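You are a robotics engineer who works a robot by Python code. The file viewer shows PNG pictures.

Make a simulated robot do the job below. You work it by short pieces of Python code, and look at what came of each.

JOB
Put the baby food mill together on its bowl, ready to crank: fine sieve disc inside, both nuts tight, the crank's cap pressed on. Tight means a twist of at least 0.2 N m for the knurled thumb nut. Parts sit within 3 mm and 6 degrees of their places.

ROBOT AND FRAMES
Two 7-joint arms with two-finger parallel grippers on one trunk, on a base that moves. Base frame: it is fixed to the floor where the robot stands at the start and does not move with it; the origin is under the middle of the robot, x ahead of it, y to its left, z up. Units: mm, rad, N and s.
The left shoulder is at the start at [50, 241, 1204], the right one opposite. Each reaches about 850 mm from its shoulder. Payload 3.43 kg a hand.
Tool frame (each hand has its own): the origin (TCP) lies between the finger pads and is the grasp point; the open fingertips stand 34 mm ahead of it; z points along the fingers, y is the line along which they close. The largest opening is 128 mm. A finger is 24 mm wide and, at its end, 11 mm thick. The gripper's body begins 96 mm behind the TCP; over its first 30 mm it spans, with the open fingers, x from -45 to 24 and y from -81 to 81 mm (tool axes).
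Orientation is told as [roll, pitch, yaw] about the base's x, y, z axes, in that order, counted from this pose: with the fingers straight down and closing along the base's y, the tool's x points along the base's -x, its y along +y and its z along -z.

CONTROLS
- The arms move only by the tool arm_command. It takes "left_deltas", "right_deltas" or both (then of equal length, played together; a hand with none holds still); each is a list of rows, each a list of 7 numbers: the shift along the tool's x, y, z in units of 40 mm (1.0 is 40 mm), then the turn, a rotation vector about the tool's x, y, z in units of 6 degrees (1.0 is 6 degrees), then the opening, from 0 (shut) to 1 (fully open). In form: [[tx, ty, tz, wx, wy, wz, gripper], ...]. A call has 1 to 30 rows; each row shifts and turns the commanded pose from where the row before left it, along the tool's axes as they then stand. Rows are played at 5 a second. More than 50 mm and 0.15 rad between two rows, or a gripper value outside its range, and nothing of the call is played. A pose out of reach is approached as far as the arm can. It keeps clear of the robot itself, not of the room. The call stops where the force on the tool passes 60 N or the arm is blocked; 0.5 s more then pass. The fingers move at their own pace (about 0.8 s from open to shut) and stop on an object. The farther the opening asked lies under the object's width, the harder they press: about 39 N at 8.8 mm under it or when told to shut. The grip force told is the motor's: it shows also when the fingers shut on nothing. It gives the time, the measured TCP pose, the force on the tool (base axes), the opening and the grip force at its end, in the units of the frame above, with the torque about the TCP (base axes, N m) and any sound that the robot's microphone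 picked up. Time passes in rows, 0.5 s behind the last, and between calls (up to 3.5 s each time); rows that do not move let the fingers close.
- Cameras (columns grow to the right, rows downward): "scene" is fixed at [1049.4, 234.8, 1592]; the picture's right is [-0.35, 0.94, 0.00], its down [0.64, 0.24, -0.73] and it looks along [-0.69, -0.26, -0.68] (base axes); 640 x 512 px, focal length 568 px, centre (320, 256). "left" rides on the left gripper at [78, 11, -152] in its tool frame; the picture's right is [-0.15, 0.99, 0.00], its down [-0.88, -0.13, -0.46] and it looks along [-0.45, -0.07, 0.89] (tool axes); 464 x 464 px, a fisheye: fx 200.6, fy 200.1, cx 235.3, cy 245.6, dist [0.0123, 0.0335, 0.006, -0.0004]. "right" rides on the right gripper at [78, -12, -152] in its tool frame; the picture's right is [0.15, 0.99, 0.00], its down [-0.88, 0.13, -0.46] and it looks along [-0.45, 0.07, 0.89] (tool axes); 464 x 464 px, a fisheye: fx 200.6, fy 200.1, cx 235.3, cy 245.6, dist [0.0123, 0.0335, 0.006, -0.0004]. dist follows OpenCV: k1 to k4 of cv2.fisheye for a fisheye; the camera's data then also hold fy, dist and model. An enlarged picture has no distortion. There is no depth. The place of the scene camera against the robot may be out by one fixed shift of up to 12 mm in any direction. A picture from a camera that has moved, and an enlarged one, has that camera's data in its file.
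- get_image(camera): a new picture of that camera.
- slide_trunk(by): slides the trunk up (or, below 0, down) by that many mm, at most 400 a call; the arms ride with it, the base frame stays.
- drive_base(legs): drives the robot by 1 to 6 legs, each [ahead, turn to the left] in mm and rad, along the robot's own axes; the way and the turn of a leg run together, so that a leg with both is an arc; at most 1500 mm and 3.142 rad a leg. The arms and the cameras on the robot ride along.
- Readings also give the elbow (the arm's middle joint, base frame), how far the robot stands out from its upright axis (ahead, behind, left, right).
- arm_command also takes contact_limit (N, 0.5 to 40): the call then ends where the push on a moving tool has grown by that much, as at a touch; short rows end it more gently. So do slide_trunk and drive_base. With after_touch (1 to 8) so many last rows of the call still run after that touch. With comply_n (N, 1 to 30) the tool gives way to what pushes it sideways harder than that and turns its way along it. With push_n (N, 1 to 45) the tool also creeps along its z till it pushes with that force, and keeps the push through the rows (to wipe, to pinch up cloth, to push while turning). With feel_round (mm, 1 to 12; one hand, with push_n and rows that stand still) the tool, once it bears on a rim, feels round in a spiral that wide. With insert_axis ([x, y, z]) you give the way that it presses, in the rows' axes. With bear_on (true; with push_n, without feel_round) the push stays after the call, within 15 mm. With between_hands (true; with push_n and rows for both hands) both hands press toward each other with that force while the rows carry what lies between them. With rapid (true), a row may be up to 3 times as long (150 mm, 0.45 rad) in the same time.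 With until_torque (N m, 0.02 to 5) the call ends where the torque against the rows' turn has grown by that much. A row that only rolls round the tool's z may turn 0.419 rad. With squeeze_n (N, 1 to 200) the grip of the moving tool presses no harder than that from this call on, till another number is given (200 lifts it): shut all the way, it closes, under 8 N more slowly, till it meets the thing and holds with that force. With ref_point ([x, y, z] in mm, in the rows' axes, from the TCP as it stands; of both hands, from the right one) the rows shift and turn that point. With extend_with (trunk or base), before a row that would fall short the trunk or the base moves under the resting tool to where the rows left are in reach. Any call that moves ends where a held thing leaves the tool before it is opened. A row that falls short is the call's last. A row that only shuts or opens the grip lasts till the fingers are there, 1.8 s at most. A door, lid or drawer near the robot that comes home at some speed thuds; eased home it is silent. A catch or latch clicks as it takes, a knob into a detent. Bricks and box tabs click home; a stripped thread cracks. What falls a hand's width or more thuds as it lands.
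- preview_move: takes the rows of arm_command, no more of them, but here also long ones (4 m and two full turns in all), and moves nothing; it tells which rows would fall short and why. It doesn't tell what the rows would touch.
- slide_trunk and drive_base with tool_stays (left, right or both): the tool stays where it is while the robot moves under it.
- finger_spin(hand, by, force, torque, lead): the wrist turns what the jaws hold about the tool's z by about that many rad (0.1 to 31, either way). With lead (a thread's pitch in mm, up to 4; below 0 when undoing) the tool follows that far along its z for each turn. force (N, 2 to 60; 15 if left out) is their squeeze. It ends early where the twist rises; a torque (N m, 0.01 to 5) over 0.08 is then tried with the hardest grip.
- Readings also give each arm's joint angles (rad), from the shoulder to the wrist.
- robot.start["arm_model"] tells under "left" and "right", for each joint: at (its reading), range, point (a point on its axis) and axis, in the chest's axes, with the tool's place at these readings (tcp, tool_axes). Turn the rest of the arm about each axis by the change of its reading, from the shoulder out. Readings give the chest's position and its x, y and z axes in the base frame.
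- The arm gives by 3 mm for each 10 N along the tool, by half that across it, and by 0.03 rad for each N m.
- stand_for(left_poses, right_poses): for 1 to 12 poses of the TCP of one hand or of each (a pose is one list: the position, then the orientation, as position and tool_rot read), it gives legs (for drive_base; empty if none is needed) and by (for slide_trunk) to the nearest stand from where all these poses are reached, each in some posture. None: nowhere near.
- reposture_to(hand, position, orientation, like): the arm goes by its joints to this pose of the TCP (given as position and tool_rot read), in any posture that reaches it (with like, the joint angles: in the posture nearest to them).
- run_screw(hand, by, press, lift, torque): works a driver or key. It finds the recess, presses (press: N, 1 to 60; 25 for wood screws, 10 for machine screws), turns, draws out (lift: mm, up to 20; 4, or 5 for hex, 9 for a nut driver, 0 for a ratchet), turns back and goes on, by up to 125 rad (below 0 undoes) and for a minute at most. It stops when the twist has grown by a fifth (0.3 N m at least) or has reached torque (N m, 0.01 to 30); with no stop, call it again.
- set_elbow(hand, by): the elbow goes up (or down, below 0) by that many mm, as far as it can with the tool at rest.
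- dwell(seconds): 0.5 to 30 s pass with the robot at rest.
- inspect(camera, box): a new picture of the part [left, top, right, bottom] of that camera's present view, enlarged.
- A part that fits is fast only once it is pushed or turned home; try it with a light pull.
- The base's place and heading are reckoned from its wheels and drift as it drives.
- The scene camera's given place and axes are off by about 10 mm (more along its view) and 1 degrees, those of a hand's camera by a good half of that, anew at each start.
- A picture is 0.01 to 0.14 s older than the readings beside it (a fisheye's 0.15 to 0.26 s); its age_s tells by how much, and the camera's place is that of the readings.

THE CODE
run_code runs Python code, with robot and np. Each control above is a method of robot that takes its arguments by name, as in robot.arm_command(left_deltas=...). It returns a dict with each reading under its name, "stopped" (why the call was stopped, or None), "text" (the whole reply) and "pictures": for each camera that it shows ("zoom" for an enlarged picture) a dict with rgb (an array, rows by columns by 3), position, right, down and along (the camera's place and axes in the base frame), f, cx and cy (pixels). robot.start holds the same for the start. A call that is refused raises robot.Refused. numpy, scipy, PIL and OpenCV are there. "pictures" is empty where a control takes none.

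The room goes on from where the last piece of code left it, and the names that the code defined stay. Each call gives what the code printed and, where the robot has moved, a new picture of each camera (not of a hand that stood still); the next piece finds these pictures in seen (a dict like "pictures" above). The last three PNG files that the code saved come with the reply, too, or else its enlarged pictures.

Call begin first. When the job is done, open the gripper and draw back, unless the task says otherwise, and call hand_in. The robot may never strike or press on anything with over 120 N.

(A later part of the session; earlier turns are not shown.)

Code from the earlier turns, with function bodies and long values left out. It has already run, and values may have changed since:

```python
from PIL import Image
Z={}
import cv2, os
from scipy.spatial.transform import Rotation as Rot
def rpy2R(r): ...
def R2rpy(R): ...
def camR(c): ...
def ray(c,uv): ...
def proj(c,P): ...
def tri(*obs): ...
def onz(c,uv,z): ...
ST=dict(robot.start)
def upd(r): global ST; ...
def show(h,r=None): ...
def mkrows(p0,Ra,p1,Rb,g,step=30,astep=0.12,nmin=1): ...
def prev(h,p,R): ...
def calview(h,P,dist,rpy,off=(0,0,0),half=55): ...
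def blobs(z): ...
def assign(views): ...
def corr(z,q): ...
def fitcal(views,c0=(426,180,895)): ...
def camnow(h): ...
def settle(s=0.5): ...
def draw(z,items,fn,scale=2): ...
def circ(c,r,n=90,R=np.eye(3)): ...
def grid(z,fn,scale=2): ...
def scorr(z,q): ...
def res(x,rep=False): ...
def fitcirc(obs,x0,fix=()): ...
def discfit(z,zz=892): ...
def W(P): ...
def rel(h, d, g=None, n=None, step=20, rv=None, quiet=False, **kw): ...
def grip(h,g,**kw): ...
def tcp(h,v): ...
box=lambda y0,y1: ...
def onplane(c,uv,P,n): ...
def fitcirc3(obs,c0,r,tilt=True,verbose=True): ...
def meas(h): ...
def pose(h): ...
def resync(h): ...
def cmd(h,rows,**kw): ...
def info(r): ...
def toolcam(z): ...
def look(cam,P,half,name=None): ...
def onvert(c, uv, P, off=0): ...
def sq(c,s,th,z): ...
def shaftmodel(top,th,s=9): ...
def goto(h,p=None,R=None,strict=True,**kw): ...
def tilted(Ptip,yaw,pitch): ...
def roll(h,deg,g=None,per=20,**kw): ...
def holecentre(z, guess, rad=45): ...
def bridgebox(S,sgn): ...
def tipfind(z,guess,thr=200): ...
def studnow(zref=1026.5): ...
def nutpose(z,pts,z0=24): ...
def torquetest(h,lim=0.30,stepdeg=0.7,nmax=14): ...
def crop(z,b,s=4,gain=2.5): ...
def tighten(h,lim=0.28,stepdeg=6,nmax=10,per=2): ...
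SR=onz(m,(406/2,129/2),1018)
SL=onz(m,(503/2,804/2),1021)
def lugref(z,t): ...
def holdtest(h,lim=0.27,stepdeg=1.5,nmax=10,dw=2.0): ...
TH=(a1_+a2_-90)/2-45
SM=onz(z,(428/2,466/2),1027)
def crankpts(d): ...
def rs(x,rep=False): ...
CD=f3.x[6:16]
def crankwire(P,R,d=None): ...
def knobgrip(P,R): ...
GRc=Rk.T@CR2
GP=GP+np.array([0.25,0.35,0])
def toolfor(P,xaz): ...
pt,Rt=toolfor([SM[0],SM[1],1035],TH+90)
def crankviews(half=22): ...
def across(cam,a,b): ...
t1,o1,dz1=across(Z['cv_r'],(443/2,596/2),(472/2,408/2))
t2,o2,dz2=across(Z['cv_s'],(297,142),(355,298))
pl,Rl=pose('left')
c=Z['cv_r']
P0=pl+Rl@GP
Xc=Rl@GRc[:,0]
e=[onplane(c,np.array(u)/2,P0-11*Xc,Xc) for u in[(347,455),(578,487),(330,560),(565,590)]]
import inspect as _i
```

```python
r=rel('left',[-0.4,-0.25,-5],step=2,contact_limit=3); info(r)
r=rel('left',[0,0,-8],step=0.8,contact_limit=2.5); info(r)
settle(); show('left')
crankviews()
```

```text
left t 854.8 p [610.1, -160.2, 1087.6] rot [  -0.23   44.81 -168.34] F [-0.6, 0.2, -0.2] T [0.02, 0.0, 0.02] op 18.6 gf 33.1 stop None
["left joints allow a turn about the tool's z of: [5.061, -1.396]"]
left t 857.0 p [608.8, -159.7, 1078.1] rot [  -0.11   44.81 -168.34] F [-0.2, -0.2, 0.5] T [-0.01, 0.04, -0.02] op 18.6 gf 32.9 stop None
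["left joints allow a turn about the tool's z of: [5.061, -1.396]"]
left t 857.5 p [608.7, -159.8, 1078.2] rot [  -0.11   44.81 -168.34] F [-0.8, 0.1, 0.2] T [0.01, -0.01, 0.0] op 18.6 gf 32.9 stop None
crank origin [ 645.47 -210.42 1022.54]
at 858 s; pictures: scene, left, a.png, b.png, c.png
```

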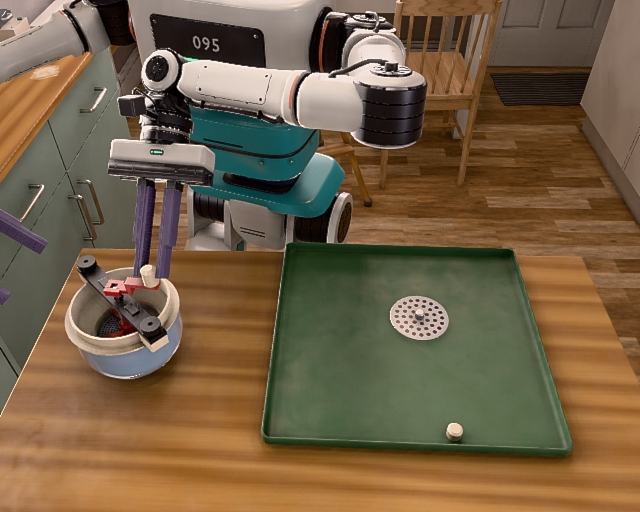

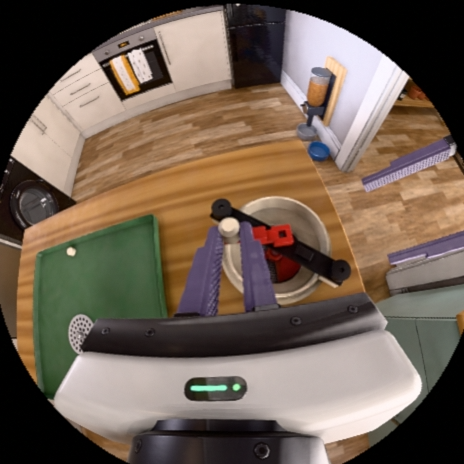

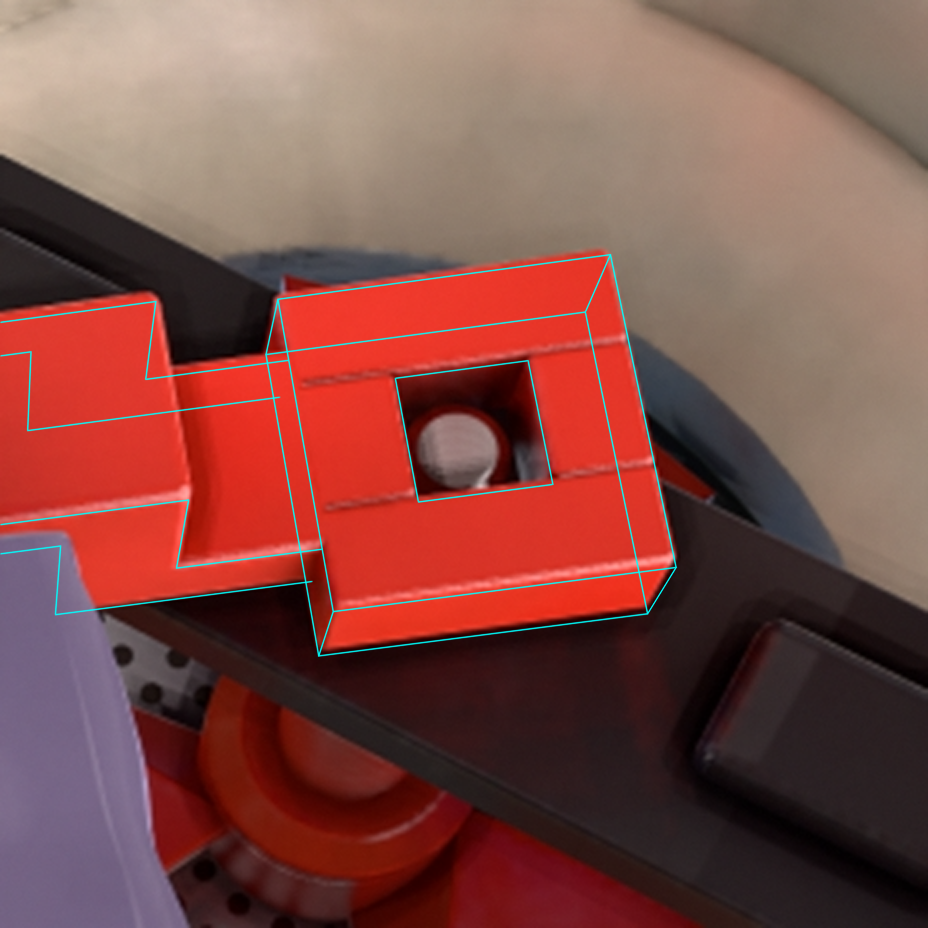

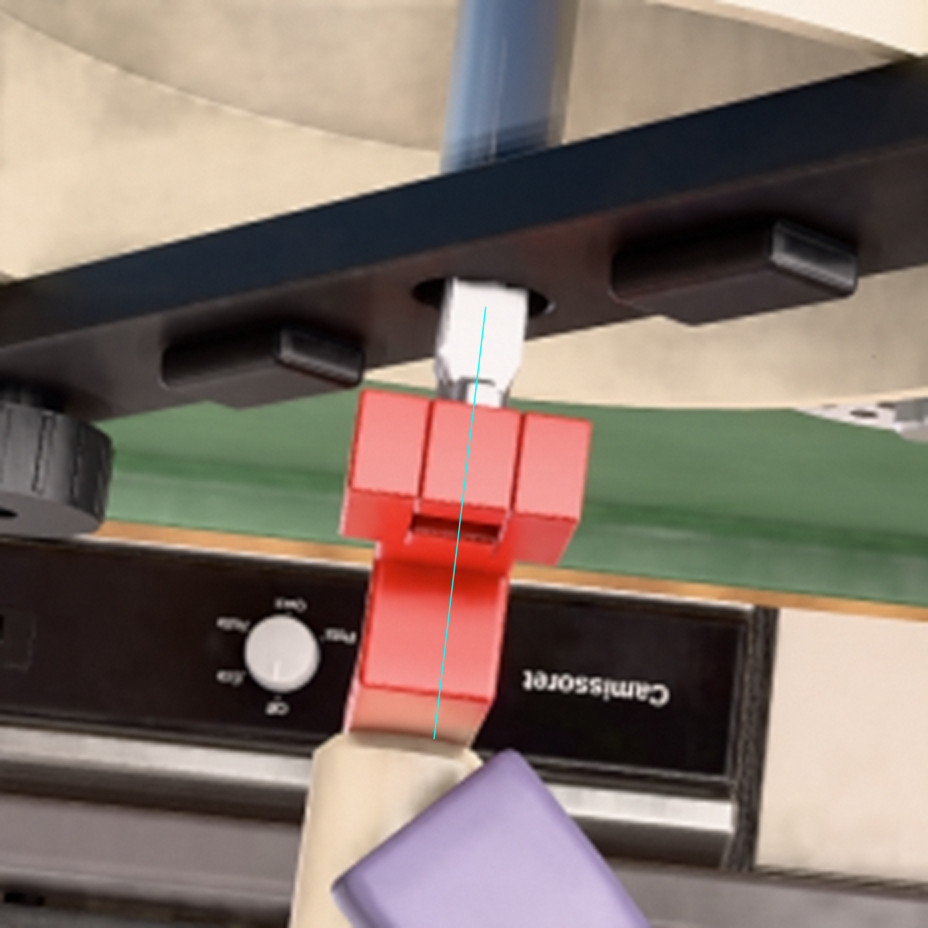

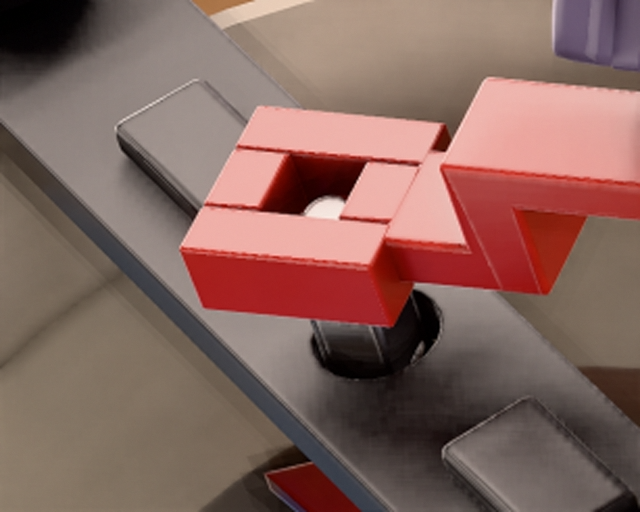

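```python
r=rel('left',[0,0,-15],step=0.7,contact_limit=2.5); info(r)
settle(); show('left')
crankviews()
```

```text
left t 862.4 p [609.7, -160.1, 1064.2] rot [   0.11   44.86 -168.22] F [0.2, 0.3, 1.2] T [-0.02, -0.04, 0.01] op 18.6 gf 33.2 stop stopped in row 22 (left hand): the force on the tool changed by as much as was asked; the commanded pose now lies on the row's line, as far along as the tool got
["left joints allow a turn about the tool's z of: [5.061, -1.396]", "stopped in row 22 (left hand): the force on the tool changed by as much as was asked; the commanded pose now lies on the row's line, as far along as the tool got"]
left t 862.9 p [609.8, -160.1, 1064.2] rot [   0.     44.86 -168.22] F [-0.2, 1.1, 1.0] T [-0.02, -0.03, -0.01] op 18.6 gf 33.0 stop None
crank origin [ 645.57 -210.55 1008.46]
at 863 s; pictures: scene, left, a.png, b.png, c.png
```

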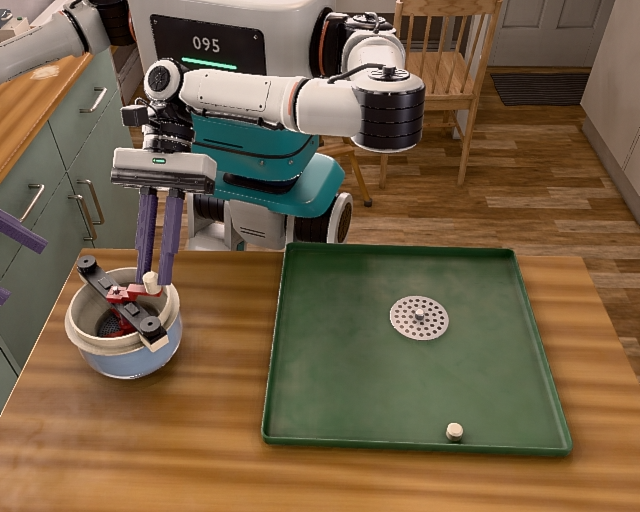

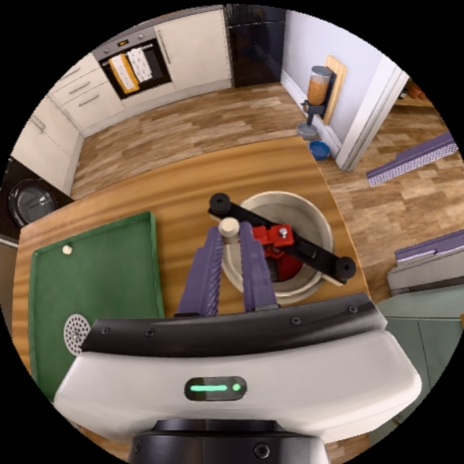

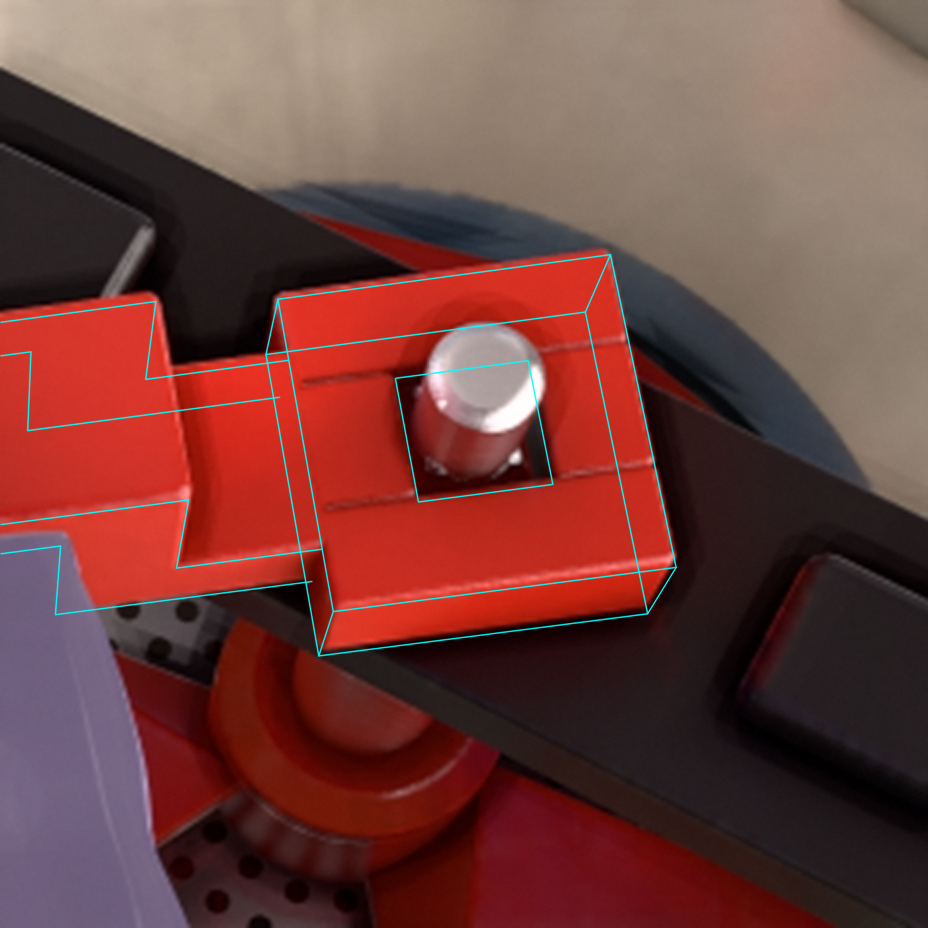

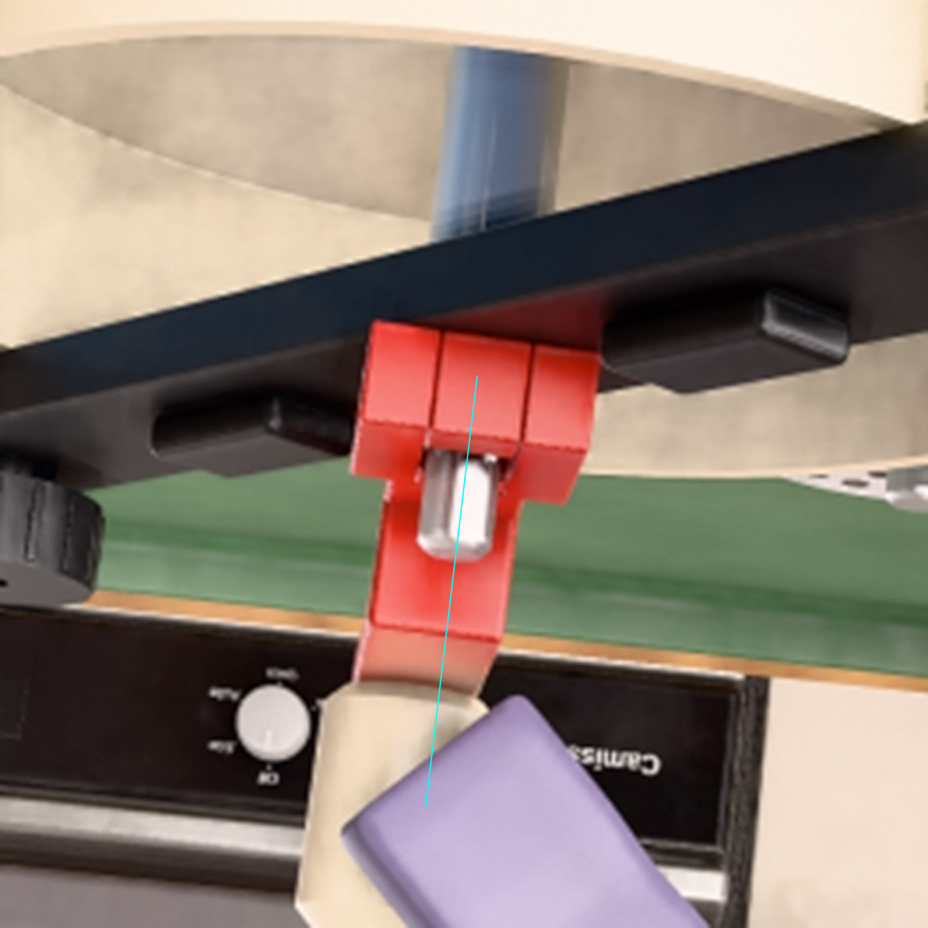

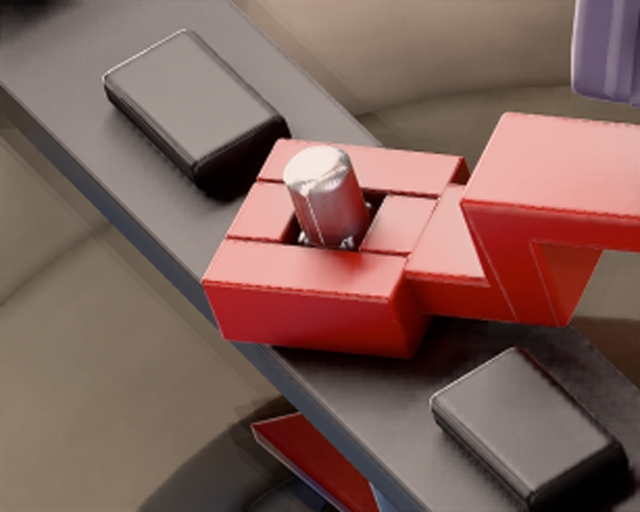

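```python
grip('left',0.25); grip('left',0.35)
pl,Rl=pose('left')
r=rel('left',-Rl[:,2]*45+np.array([0,0,10]),step=8,contact_limit=6); info(r)
settle()
P=np.array([645.8,-210.3,1015])
z=look('left',P,45,'cv_l'); grid(z,'a.png',2)
z=look('right',P,45,'cv_r'); grid(z,'b.png',2)
z=look('scene',P,45,'cv_s'); grid(z,'c.png',1)
```

```text
left t 863.7 p [609.6, -161.2, 1064.4] rot [   0.     44.86 -168.22] F [0.4, 0.0, -0.1] T [0.0, 0.0, -0.03] op 32.4 gf 0.0 stop None
left t 864.7 p [609.6, -161.1, 1064.4] rot [   0.     44.86 -168.22] F [-0.3, -0.6, 0.1] T [-0.03, 0.01, -0.02] op 44.7 gf 0.0 stop None
left t 867.2 p [578.5, -168.4, 1106.1] rot [   0.     44.86 -168.22] F [0.5, -0.2, 0.8] T [-0.02, 0.01, 0.05] op 44.7 gf 0.0 stop None
["left joints allow a turn about the tool's z of: [5.061, -1.222]"]
at 868 s; pictures: scene, left, a.png, b.png, c.png
```

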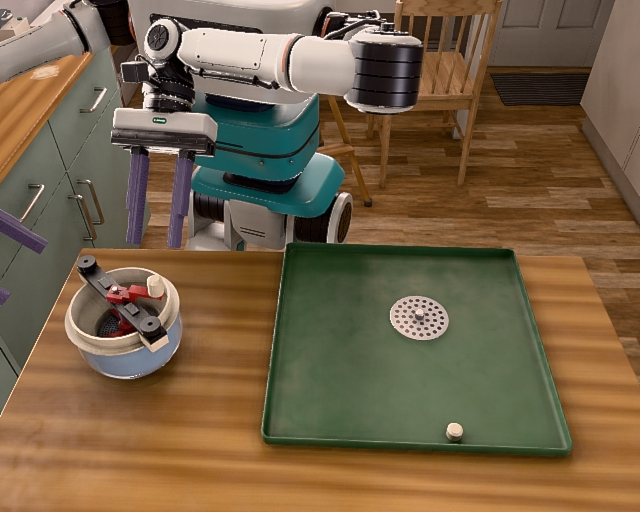

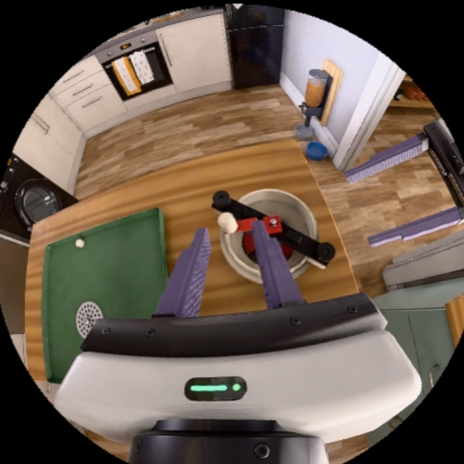

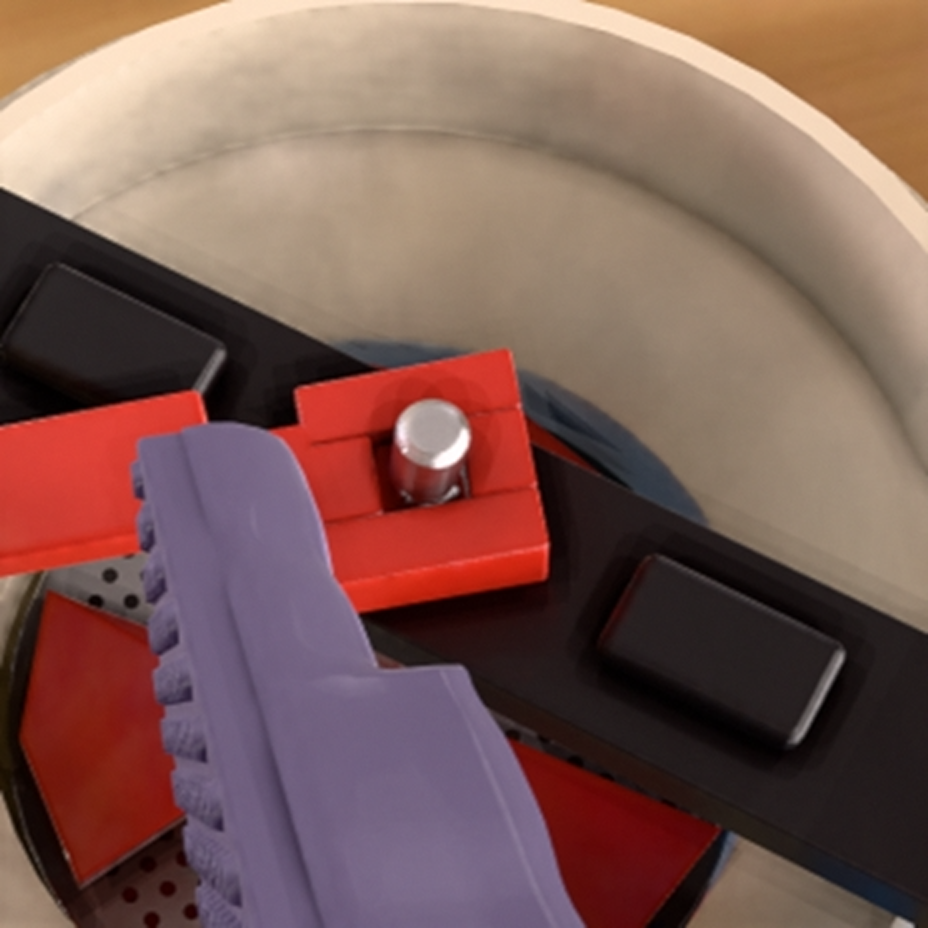

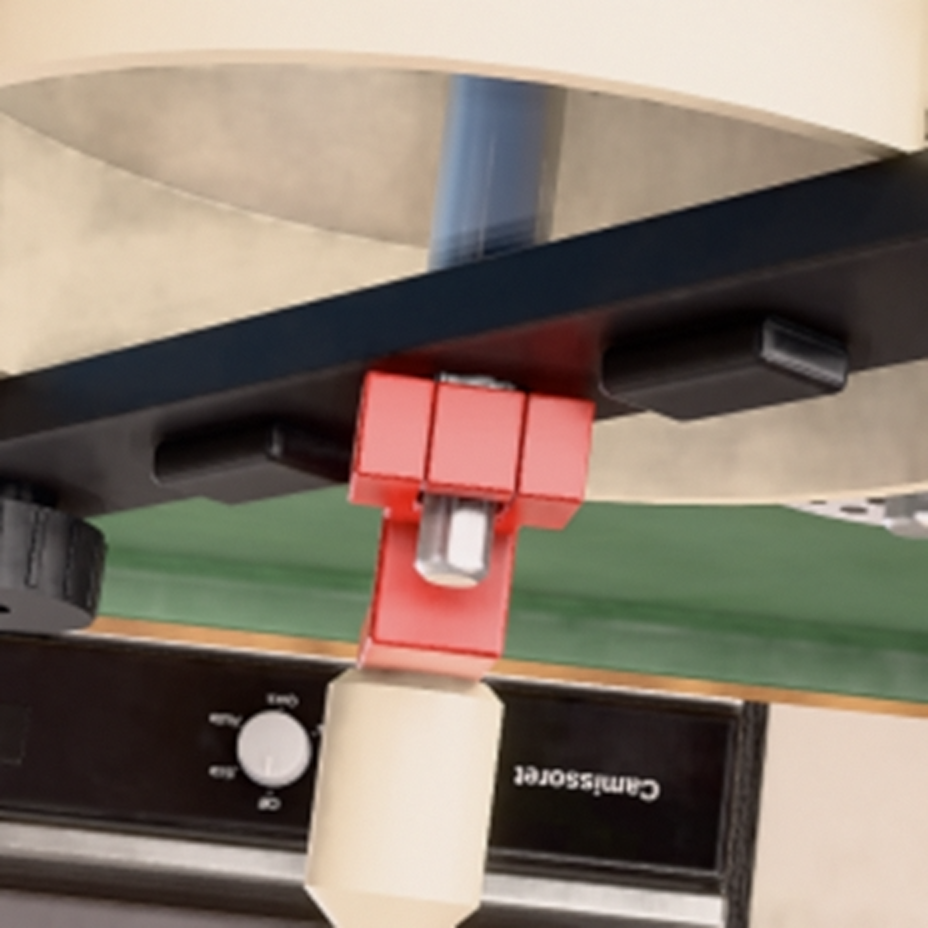

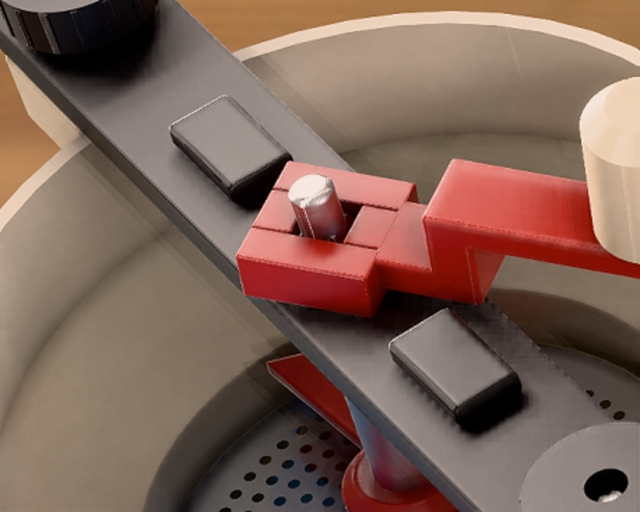

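```python
print('CD',CD); print('SL',SL,'SR',SR,'SM',SM)
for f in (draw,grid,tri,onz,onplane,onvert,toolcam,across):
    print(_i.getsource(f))
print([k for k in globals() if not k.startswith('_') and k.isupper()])
P=np.array([645.8,-210.3,1015])+25*np.array([np.cos(np.radians(102)),np.sin(np.radians(102)),0.4])
z=look('scene',P,50,'cv_s2'); grid(z,'c.png',2)
z=look('right',P,45,'cv_r2'); grid(z,'b.png',2)
```

```text
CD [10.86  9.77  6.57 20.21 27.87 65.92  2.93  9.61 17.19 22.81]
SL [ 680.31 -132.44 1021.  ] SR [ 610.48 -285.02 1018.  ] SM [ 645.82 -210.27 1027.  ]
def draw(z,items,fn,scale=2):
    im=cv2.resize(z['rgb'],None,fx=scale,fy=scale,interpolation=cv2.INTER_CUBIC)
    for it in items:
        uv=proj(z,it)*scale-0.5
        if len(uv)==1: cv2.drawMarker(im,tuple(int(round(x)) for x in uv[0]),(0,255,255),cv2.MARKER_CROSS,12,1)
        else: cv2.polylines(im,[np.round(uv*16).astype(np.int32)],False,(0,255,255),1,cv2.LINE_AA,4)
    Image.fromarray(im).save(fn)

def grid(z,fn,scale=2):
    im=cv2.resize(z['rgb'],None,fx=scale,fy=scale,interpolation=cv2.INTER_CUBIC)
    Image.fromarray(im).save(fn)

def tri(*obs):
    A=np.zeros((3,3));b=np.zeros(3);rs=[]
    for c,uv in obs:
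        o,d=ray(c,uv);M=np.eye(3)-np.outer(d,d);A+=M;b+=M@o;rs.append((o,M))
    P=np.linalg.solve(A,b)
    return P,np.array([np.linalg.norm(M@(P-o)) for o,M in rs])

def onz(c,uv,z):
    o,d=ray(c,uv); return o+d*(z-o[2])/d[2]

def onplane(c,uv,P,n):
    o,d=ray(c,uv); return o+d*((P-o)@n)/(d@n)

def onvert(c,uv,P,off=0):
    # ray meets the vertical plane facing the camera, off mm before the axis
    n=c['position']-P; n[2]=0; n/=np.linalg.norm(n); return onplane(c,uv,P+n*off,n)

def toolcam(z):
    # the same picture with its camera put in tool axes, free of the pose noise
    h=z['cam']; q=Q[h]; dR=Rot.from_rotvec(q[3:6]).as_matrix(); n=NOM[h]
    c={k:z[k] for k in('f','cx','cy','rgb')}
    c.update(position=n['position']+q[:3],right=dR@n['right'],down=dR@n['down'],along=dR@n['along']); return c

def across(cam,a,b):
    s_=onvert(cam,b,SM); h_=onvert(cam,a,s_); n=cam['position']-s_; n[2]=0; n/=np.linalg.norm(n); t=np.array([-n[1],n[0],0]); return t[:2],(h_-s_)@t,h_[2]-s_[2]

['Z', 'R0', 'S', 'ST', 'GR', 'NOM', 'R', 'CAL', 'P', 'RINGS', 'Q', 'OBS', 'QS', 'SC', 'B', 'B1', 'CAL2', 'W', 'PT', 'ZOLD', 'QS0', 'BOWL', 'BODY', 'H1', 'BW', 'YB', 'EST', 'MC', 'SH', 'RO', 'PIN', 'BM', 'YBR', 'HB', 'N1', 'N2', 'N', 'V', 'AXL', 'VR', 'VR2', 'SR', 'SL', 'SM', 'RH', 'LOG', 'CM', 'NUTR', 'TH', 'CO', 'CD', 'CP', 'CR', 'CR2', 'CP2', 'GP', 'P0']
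at 868 s; pictures: c.png, b.png
```

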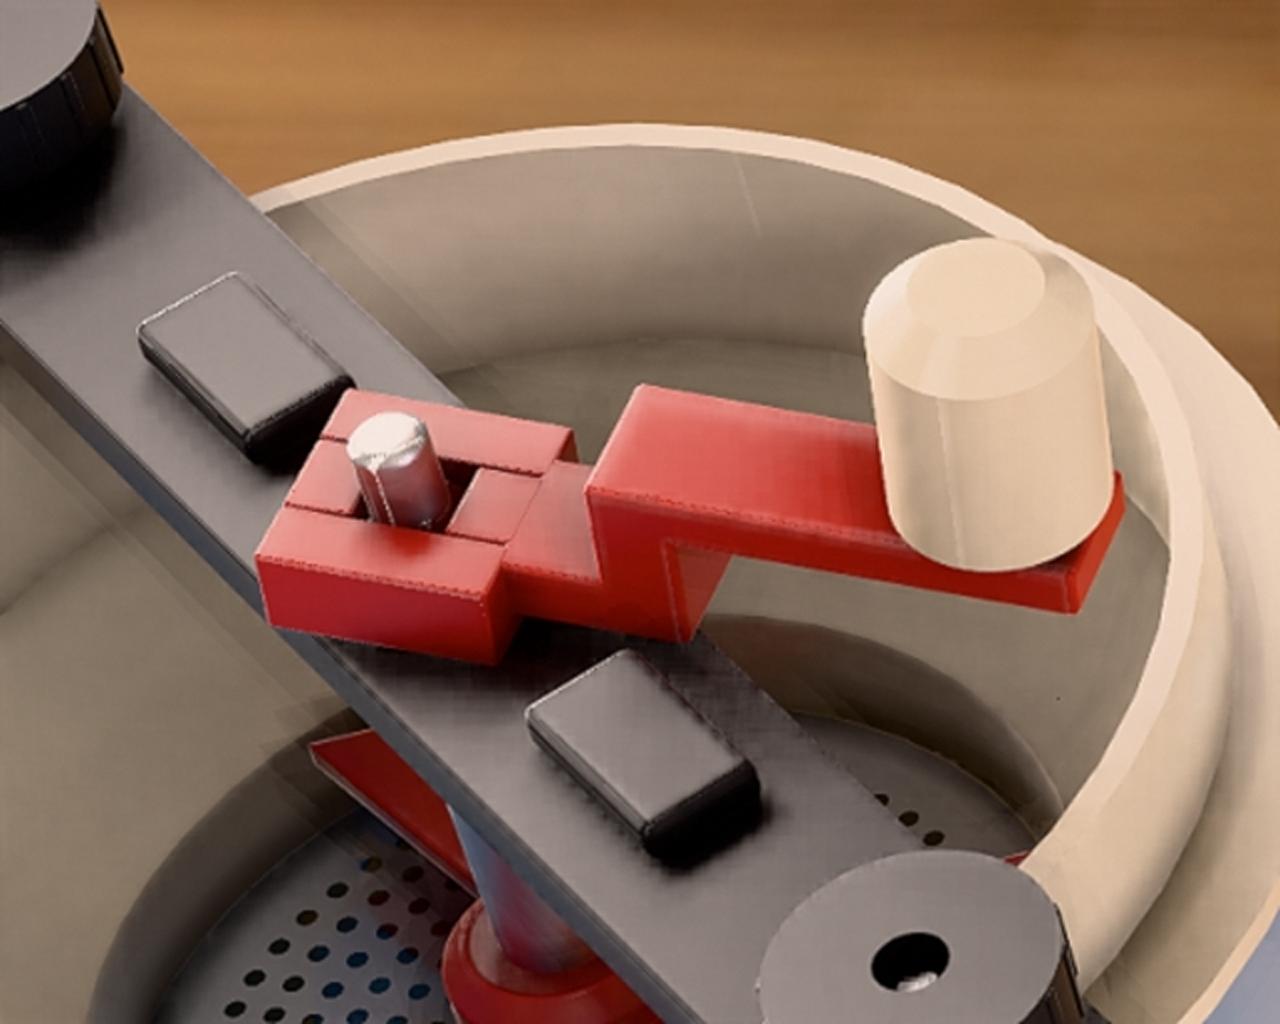

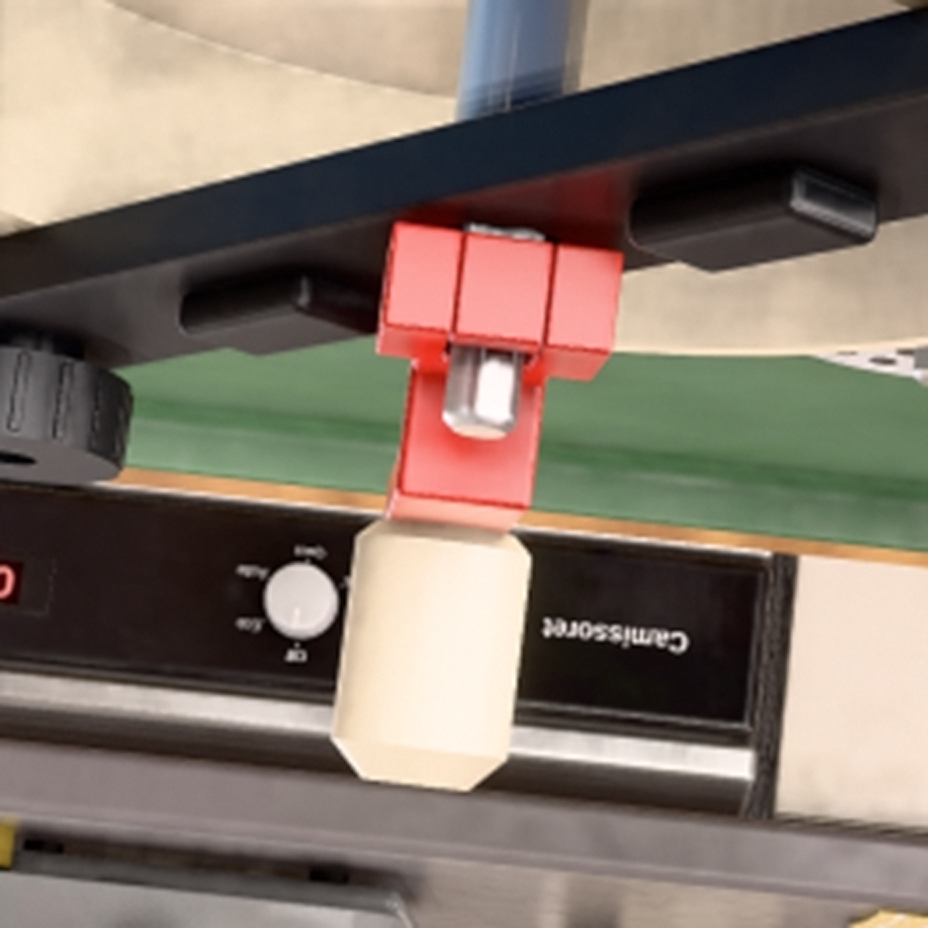

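```python
print(list(Z.keys()))
im=robot.start['pictures']['scene']['rgb']
Image.fromarray(cv2.resize(im,None,fx=2,fy=2,interpolation=cv2.INTER_CUBIC)).save('a.png')
from scipy.optimize import least_squares
hw,hh,aw,x1,x2,x3,z1,z2,z3,z4=CD
zs=Z['cv_s2']; zr=Z['cv_r2']
# crank x = arm dir ; y = left of it (az 192 -> toward robot); scene sees the -y side
obs=[(zs,(-hw,-hw,hh),(255,554)),(zs,(hw,-hw,hh),(485,594)),(zs,(hw,-hw,0),(496,664)),(zs,(-hw,-hw,0),(270,627)),(zs,(-hw,hw,hh),(345,390)),(zs,(hw,hw,hh),(570,427)),
(zs,(x1,-aw,z4),(586,486)),(zs,(x1,aw,z4),(639,384)),(zs,(x2,-aw,z1),(686,642)),(zs,(x3,-aw,z3),(1076,614)),(zs,(x3,-aw,z4),(1071,568)),(zs,(x3,aw,z4),(1120,471))]
def res(q):
    Rm=Rot.from_euler('ZYX',q[3:6],degrees=True).as_matrix()
    return np.concatenate([proj(c,np.array([Rm@np.array(p)+q[:3]]))[0]*2-np.array(uv) for c,p,uv in obs]+[(q[:3]-[645.8,-210.3,1009])*0.3])
s=least_squares(res,[645.8,-210.3,1009,102,0,0]); print(s.x.round(2),s.fun.round(1))
Rm=Rot.from_euler('ZYX',s.x[3:6],degrees=True).as_matrix()
draw(zs,crankwire(s.x[:3],Rm),'b.png',2)
```

```text
['body', 'rotor', 'crank', 'bowl', 'nuts', 'shaft', 'l1', 'l2', 'crank2', 'ck1', 'ck2', 'ck3', 'br1', 'br2', 'ro1', 'ro2', 'cap1', 'bo1', 's_coarse', 's_bridge', 'bowlL', 'w1', 'w2', 'bo2', 'bw2', 'bw3', 'tips', 'held1', 'held1s', 'held2', 'held2s', 'held3', 'held3s', 'seat1', 'seat1s', 'fd1', 'fd2', 'fd3', 'fd3s', 'fd4', 'fd4s', 'fd5', 'fd5s', 'sh1', 'sh2', 'sh3', 'sh3s', 'sh1c', 'sh2c', 'sh3c', 'sh3sc', 'ro3', 'ro4', 'ro4s', 'ro5', 'ro5s', 'ro6', 'ro6s', 'm1', 'm1s', 'br3', 'br3s', 'br4', 'br5', 'br5s', 'bb1', 'bb2', 'bb1s', 'm2', 'm2s', 'n2', 'n1', 'n1b', 'n1c', 'n1s', 'n2b', 'n2c', 'n2d', 'n2h', 'h1', 'h2', 'nl1', 'nl1s', 'nl1r', 'nl2', 'ref1', 'ref2', 'nl3s', 'nl3r', 'ref3', 'nl4r', 'nl4s',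 'nl5r', 'nl5s', 'nl6', 'nl6r', 'nl6s', 'nl7', 'nl7r', 'nl7s', 'nl8', 'nl8r', 'nl8s', 'nl9s', 'nl10', 'nl10r', 'nl10s', 'nl11s', 'nl12s', 'nl12', 'nl13', 'nl14', 'nl14r', 'nl14s', 'm3', 'm3s', 'h3', 'h4', 'nr1', 'nr2', 'nr3', 'nr4', 'nr4m', 'nr4l', 'nr5', 'nr5l', 'nr5s', 'nr6', 'nr7', 'nr7l', 'nr7s', 'nr8', 'nr8l', 'nr9', 'nr10', 'nr10s', 'nr11', 'nr12l', 'nr13', 'nr14', 'h5', 'nl20', 'sq1', 'm4', 'm4s', 'ck4', 'ck4s', 'ck5', 'ck6', 'ck7', 'ck7s', 'ck8', 'ck9', 'ck9s', 'ck10', 'ck10s', 'cv_l', 'cv_r', 'cv_s', 'cv_s2', 'cv_r2']
[ 639.11 -215.05 1006.64  102.43    7.47   -0.38] [-0.1  0.3 -0.5  1.2  0.2  1.  -1.5 -2.5  0.8 -0.7  0.9  2.3 -0.3 -1.5 -1.5 -0.   1.9  0.5  0.4 -2.2  1.5  3.1 -1.6 -1.5 -2.  -1.4 -0.7]
at 868 s; pictures: a.png, b.png
```

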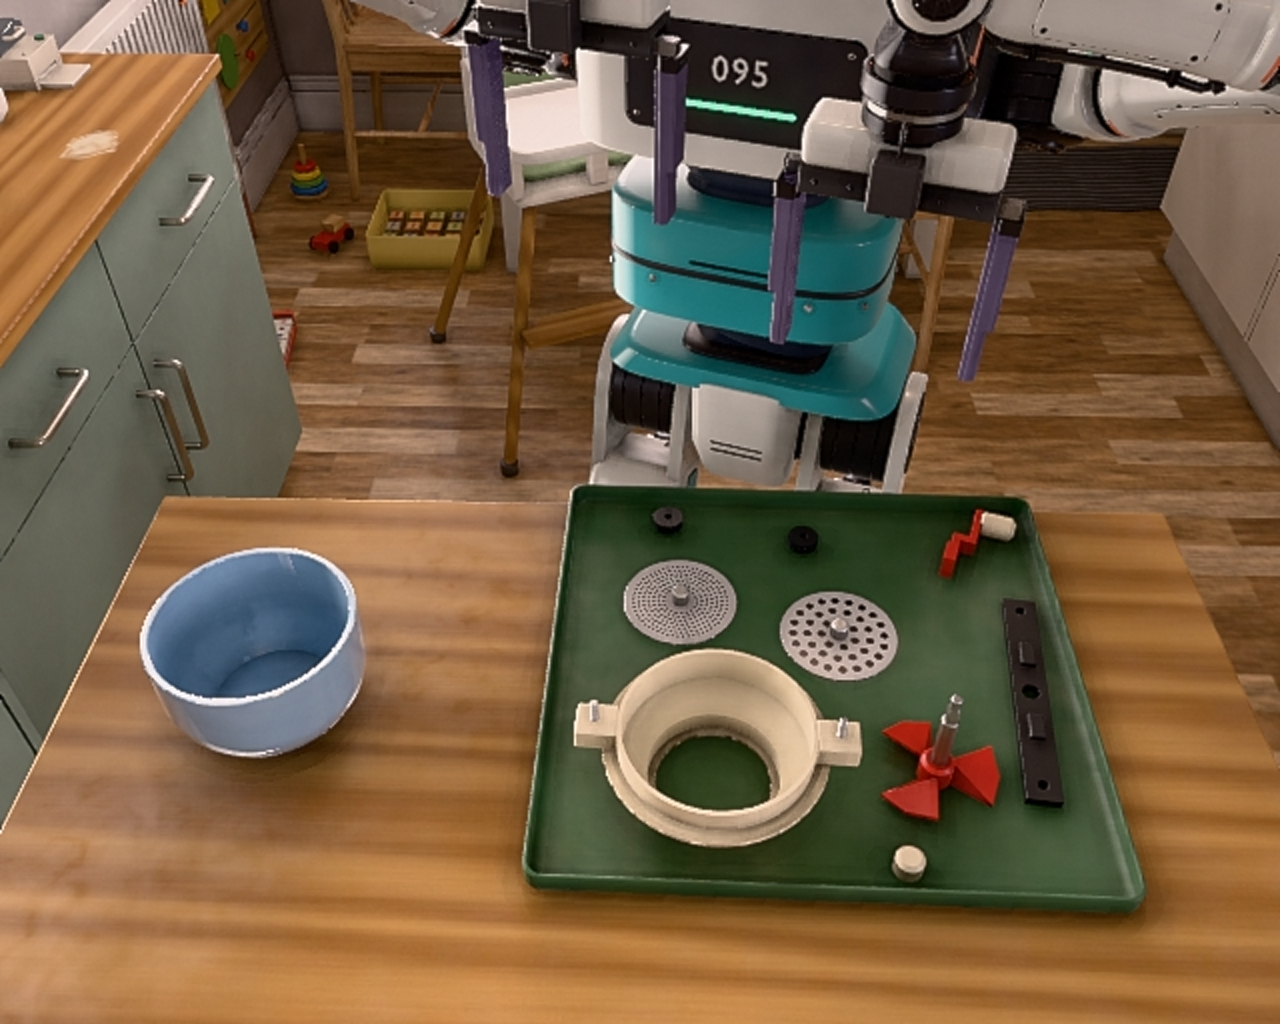

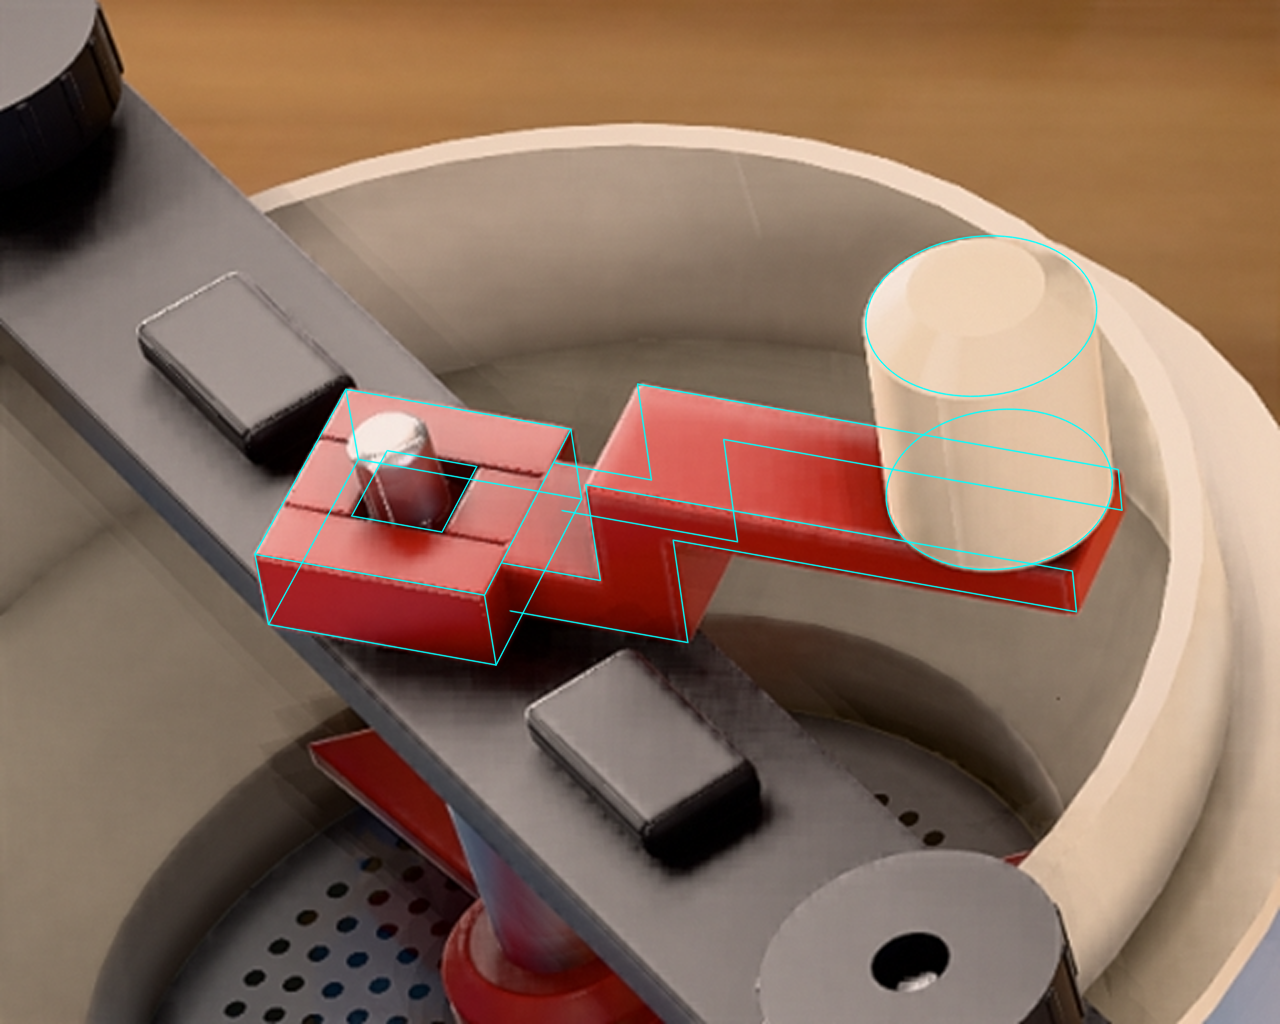

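```python
def mont(keys,fn,n=3,s=464):
    ims=[]
    for k in keys:
        im=Z[k]['rgb']; im=cv2.resize(im,(s,s),interpolation=cv2.INTER_AREA).copy(); cv2.putText(im,k,(5,20),cv2.FONT_HERSHEY_SIMPLEX,0.7,(0,255,255),2); ims.append(im)
    while len(ims)%n: ims.append(np.zeros((s,s,3),np.uint8))
    Image.fromarray(np.vstack([np.hstack(ims[i:i+n]) for i in range(0,len(ims),n)])).save(fn)
mont(['br1','br2','s_bridge','br3','br3s','br4','br5','br5s','bb1'],'a.png')
mont(['nuts','n1','n2','cap1','shaft','rotor','sh3','ro3','m2'],'b.png')
```

```text
at 868 s; pictures: a.png, b.png
```

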